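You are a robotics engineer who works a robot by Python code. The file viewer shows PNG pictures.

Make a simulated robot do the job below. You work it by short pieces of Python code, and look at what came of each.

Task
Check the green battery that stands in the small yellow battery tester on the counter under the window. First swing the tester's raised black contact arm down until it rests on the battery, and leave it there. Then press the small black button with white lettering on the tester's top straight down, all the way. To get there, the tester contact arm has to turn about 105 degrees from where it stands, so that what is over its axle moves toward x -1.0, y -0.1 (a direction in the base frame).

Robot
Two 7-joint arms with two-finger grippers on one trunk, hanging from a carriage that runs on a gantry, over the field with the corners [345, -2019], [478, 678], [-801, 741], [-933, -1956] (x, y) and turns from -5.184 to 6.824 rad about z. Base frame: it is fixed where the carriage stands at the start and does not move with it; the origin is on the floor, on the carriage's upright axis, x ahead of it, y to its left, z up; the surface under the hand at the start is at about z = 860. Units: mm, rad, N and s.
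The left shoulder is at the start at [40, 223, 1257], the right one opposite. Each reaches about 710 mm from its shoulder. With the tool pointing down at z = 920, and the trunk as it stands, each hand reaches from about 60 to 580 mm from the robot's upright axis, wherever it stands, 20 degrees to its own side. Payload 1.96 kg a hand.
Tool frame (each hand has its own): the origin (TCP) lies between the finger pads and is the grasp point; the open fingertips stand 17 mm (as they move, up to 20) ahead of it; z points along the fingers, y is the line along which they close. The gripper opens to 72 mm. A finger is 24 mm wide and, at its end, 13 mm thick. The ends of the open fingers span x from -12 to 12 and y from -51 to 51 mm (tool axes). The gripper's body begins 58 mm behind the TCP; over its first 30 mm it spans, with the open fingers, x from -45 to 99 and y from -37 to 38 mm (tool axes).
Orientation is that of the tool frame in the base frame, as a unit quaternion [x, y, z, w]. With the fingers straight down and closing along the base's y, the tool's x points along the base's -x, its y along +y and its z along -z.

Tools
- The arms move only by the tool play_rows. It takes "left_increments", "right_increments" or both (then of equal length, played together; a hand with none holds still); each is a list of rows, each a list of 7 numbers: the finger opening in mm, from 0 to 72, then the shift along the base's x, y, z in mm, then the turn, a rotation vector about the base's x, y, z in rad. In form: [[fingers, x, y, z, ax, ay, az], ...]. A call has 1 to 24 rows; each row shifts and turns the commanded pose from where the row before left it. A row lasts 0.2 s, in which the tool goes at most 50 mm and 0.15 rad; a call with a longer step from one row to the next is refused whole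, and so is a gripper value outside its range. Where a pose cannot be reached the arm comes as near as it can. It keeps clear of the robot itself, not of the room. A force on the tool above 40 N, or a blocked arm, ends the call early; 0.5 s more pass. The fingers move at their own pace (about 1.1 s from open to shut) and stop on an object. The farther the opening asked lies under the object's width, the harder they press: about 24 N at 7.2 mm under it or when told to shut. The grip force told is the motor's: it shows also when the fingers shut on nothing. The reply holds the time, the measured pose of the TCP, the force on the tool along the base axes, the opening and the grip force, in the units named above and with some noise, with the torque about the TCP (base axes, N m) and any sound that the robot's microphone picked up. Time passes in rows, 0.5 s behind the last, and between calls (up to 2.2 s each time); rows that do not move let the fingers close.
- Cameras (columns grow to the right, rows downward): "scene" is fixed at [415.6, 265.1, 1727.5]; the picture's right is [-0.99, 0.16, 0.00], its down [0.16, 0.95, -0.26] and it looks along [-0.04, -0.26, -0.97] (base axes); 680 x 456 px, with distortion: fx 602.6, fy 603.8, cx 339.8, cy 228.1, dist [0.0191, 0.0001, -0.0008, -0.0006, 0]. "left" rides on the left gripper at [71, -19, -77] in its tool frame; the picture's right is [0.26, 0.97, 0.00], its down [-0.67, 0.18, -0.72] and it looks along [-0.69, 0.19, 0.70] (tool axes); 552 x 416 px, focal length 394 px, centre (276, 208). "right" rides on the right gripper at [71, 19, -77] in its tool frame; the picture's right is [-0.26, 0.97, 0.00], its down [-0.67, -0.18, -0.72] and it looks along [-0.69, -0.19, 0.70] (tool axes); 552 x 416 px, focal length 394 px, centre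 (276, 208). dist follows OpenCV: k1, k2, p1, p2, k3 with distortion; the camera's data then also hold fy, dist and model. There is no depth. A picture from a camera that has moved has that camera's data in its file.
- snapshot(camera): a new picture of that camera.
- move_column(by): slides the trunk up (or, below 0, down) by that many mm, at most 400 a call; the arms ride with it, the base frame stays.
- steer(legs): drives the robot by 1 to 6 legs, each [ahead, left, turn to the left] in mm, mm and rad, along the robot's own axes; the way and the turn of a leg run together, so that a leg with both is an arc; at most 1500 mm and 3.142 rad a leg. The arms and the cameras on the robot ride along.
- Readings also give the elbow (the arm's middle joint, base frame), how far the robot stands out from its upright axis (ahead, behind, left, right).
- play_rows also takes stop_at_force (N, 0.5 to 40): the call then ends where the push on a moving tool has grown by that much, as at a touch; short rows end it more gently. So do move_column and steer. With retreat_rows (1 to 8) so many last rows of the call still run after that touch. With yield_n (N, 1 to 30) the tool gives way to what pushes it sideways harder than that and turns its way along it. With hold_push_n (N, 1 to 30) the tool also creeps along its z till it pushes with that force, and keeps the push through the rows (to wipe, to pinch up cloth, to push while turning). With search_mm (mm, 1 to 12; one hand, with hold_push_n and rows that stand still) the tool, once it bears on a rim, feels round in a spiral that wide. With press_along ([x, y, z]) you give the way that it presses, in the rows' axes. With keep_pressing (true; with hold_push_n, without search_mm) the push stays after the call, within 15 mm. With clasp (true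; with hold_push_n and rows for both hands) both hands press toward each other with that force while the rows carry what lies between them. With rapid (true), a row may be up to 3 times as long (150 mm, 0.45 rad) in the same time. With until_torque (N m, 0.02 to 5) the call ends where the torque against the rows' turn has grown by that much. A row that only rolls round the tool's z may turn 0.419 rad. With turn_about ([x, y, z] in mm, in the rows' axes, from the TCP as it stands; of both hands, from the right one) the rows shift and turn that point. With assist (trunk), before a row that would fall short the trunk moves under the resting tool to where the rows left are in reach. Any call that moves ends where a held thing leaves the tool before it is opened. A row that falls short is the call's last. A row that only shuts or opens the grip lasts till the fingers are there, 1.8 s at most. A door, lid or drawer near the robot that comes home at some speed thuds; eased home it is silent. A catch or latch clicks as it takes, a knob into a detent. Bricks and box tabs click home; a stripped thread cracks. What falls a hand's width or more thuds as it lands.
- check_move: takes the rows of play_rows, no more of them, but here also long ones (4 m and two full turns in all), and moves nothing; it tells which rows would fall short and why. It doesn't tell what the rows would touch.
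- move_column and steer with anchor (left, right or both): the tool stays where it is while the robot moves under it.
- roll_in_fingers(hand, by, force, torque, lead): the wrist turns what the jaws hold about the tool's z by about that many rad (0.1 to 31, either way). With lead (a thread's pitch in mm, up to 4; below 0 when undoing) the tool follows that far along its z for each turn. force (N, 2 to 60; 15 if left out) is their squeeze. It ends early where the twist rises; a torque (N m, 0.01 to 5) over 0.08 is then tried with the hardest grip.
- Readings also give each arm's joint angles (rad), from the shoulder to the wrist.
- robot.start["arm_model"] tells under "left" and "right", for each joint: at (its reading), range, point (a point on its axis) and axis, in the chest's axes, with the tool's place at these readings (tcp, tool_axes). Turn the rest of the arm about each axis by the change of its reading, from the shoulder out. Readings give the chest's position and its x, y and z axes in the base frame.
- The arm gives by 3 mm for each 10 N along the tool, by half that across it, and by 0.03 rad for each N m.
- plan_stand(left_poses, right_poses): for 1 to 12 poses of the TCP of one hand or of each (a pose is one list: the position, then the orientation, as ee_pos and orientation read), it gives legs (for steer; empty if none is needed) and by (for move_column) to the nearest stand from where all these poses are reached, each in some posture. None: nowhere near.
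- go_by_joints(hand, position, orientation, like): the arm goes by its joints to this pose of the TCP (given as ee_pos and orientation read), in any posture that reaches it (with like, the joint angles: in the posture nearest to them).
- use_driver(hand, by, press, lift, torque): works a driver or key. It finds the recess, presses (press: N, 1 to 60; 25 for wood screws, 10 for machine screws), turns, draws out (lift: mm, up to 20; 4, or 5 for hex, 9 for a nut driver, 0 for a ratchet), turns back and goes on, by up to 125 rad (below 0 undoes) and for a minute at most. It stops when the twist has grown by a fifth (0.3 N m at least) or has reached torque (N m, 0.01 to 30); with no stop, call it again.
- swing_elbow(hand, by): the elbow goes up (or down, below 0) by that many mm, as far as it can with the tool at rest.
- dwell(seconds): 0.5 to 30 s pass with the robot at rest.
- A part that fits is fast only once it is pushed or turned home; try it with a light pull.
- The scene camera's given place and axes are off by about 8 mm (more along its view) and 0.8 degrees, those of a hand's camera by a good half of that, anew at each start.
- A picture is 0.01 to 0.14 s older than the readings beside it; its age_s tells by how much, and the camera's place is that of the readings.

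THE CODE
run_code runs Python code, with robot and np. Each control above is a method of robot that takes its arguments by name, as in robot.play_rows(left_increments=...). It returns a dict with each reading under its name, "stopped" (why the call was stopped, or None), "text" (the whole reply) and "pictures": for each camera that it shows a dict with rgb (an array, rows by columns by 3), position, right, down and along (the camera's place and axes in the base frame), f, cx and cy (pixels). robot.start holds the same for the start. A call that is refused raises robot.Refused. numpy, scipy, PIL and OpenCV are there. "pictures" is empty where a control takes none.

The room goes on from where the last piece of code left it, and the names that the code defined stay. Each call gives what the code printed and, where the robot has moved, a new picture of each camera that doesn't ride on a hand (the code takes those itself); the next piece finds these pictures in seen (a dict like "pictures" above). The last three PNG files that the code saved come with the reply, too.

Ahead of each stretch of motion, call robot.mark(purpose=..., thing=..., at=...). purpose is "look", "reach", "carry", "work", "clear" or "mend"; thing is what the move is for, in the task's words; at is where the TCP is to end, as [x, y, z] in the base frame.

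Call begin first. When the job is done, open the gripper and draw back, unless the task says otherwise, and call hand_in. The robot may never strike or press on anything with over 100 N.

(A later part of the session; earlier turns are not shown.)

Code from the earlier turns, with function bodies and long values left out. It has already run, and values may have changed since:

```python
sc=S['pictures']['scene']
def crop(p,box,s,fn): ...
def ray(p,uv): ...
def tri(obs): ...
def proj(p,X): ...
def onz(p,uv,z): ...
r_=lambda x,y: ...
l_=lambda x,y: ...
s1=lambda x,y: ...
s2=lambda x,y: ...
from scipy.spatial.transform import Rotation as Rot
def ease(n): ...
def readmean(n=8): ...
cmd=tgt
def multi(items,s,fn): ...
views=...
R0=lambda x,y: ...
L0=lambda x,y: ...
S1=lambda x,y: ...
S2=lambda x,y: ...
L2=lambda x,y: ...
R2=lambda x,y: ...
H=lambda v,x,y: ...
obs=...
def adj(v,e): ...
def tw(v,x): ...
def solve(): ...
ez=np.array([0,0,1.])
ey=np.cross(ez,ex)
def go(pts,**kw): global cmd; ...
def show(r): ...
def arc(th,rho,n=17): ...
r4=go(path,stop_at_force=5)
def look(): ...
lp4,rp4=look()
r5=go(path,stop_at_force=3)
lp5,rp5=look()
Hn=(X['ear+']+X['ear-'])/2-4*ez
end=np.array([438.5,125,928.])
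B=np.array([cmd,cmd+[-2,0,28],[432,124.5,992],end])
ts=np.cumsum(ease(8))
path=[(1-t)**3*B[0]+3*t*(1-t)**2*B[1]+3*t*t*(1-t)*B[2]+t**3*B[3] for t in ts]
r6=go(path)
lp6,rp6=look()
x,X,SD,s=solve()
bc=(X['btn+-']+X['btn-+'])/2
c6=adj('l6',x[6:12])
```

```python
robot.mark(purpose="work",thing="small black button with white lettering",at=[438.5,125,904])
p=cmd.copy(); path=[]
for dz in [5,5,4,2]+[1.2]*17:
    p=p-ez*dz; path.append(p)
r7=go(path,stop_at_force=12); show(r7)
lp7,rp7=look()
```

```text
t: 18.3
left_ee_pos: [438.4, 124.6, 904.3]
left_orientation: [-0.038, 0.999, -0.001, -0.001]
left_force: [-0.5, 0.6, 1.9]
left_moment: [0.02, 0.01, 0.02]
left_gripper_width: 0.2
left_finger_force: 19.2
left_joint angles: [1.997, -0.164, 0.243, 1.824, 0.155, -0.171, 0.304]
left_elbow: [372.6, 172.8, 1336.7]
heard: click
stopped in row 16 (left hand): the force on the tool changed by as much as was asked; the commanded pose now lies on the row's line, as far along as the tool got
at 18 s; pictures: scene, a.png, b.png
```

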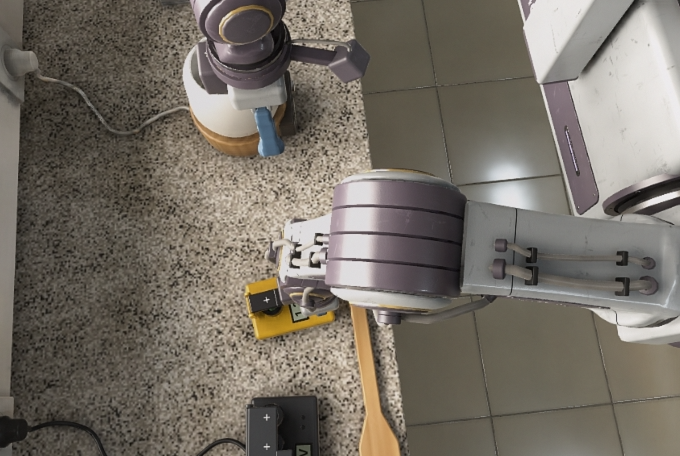

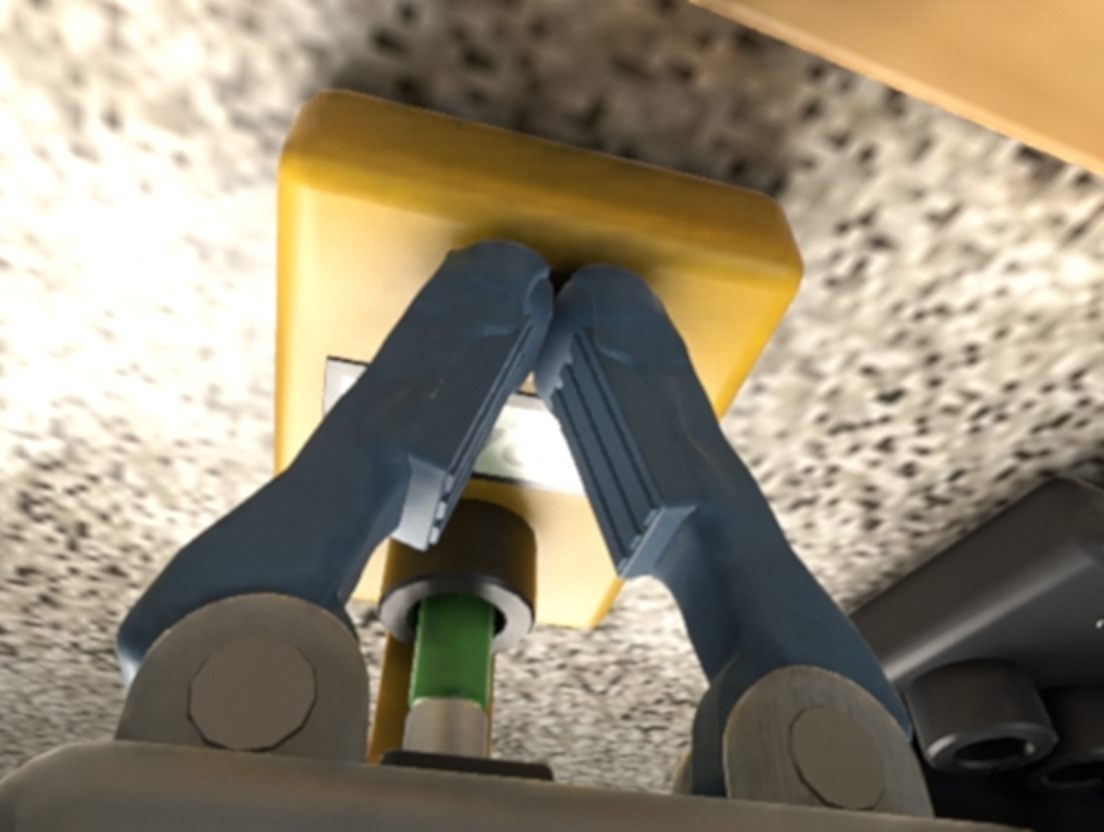

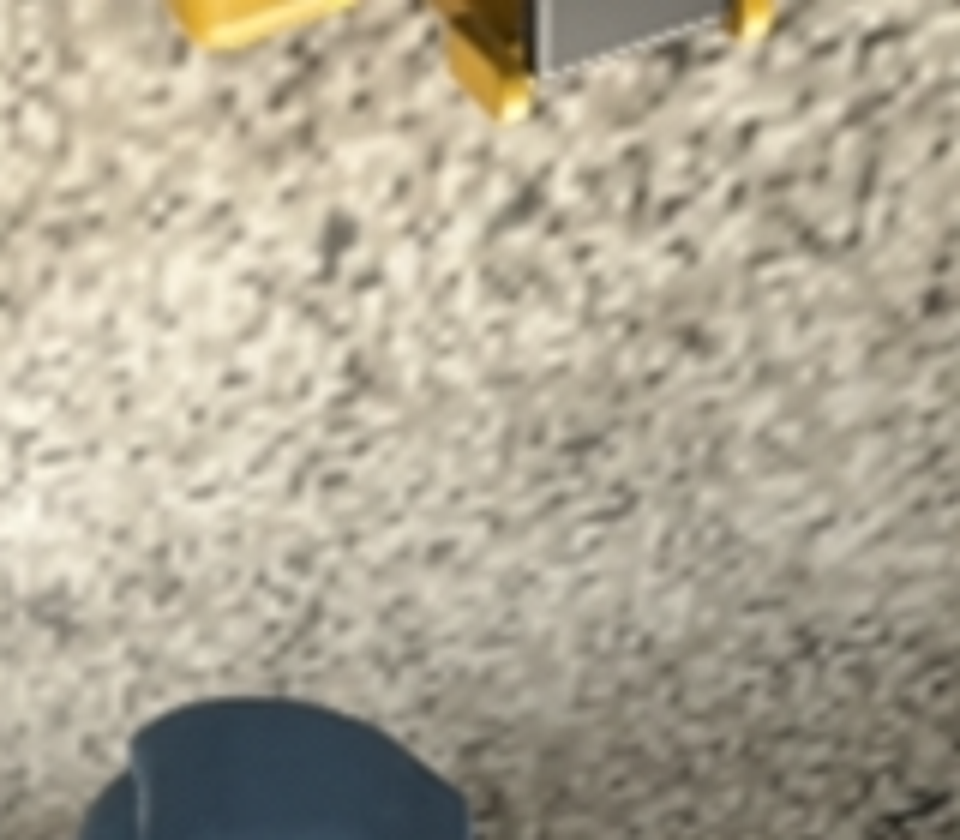

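```python
sc7=seen['scene']
end=np.array([405,150,1060.])
robot.mark(purpose="clear",thing="battery tester",at=end.tolist())
B=np.array([cmd,cmd+[0,0,70],[425,132,1020],end])
ts=np.cumsum(ease(7))
P=np.vstack([cmd]+[(1-t)**3*B[0]+3*t*(1-t)**2*B[1]+3*t*t*(1-t)*B[2]+t**3*B[3] for t in ts])
rows=[[0 if i<2 else 72,*d,0,0,0] for i,d in enumerate(np.diff(P,axis=0).tolist())]
r8=robot.play_rows(left_increments=rows); cmd=end; show(r8)
lp8,rp8=look()
sc8=robot.snapshot(camera="scene")['pictures']['scene']
multi([(sc,(220,255,350,456)),(sc7,(220,255,350,456)),(sc8,(220,255,350,456))],4,'c.png')
```

```text
t: 20.2
left_ee_pos: [404.4, 150.4, 1059.3]
left_orientation: [-0.039, 0.999, 0.0, -0.002]
left_force: [-0.4, 0.4, 1.4]
left_moment: [0.0, 0.0, -0.04]
left_gripper_width: 71.7
left_finger_force: 0.1
left_joint angles: [2.618, -0.01, 0.309, 2.224, 0.155, -0.412, 0.293]
left_elbow: [282.2, 210.3, 1470.1]
at 20 s; pictures: scene, a.png, b.png, c.png
```

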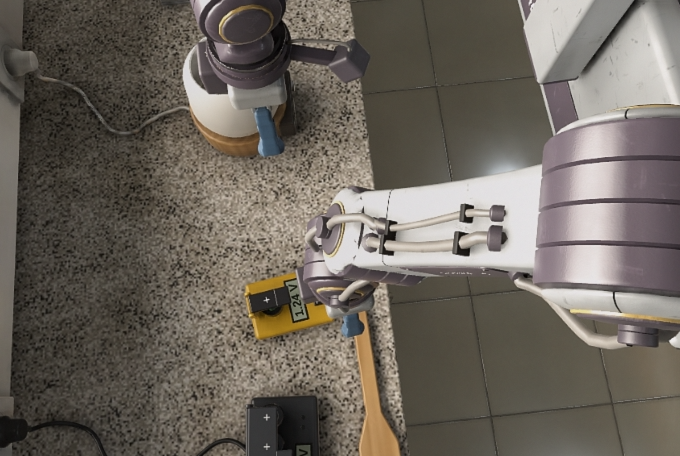

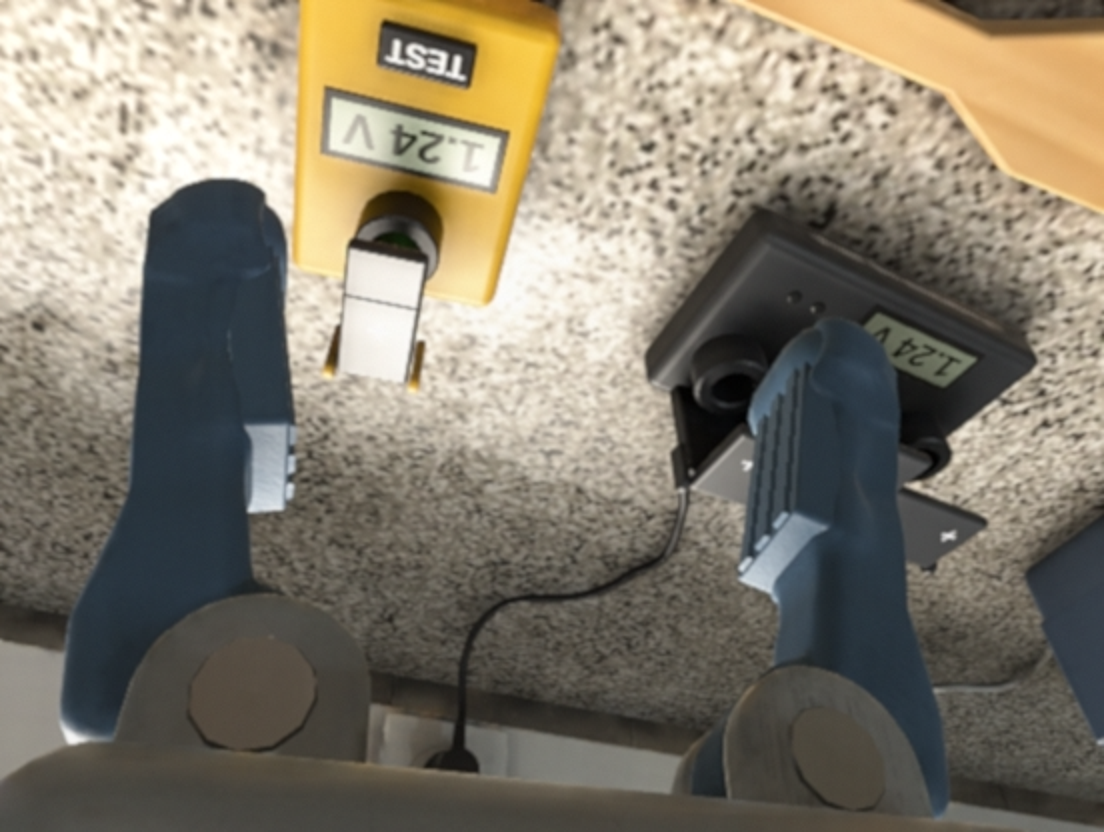

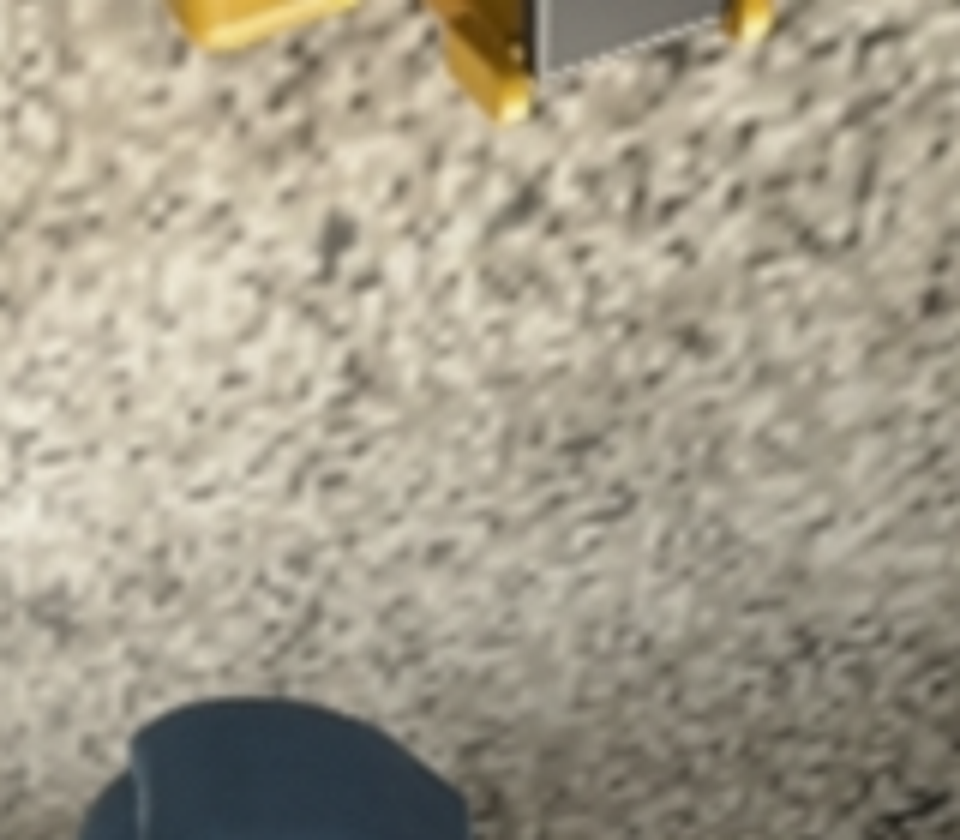

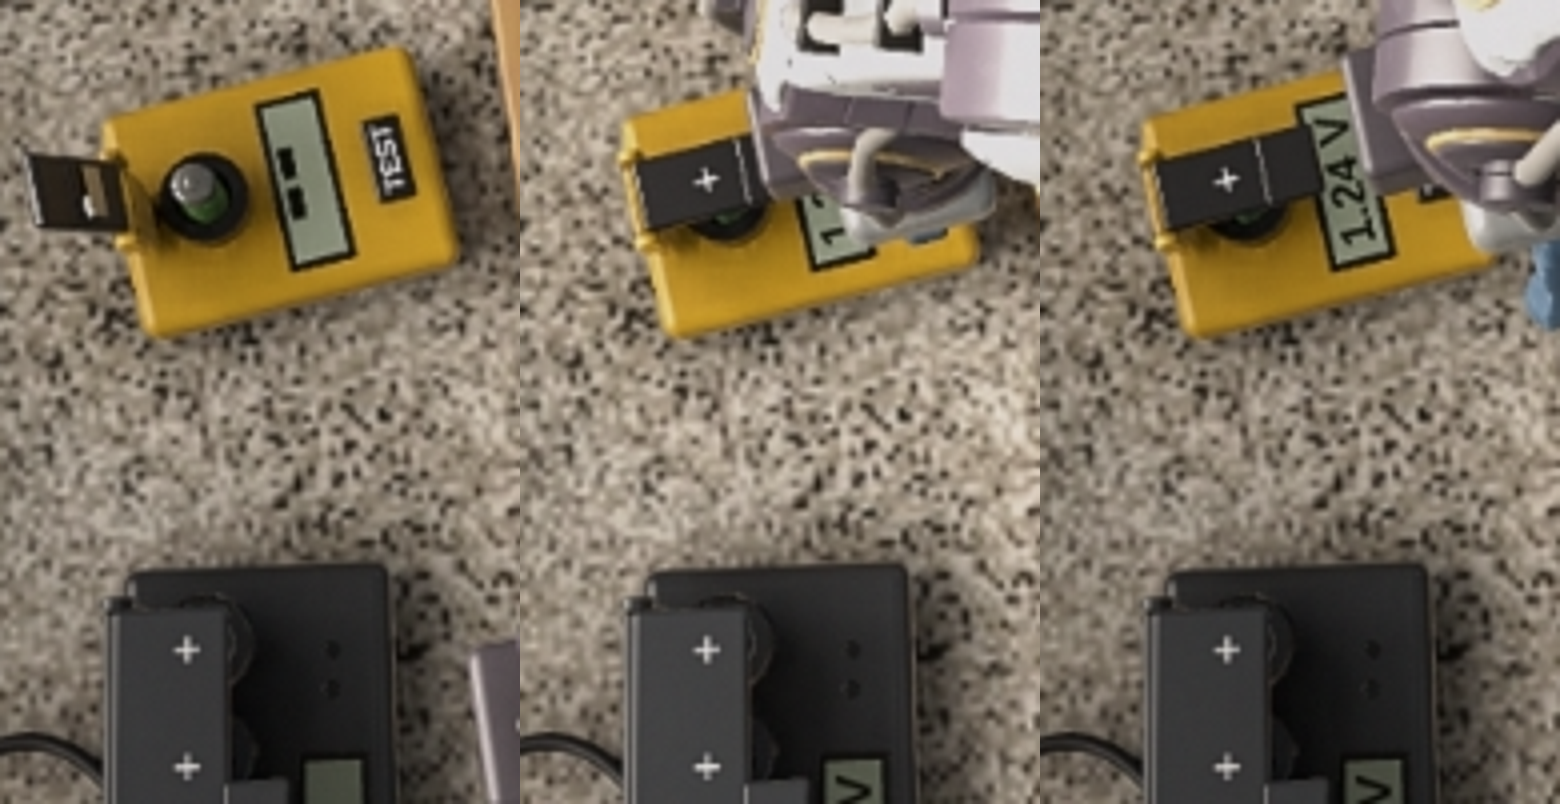

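Request:
hand_in()

```text
Handed in.
```

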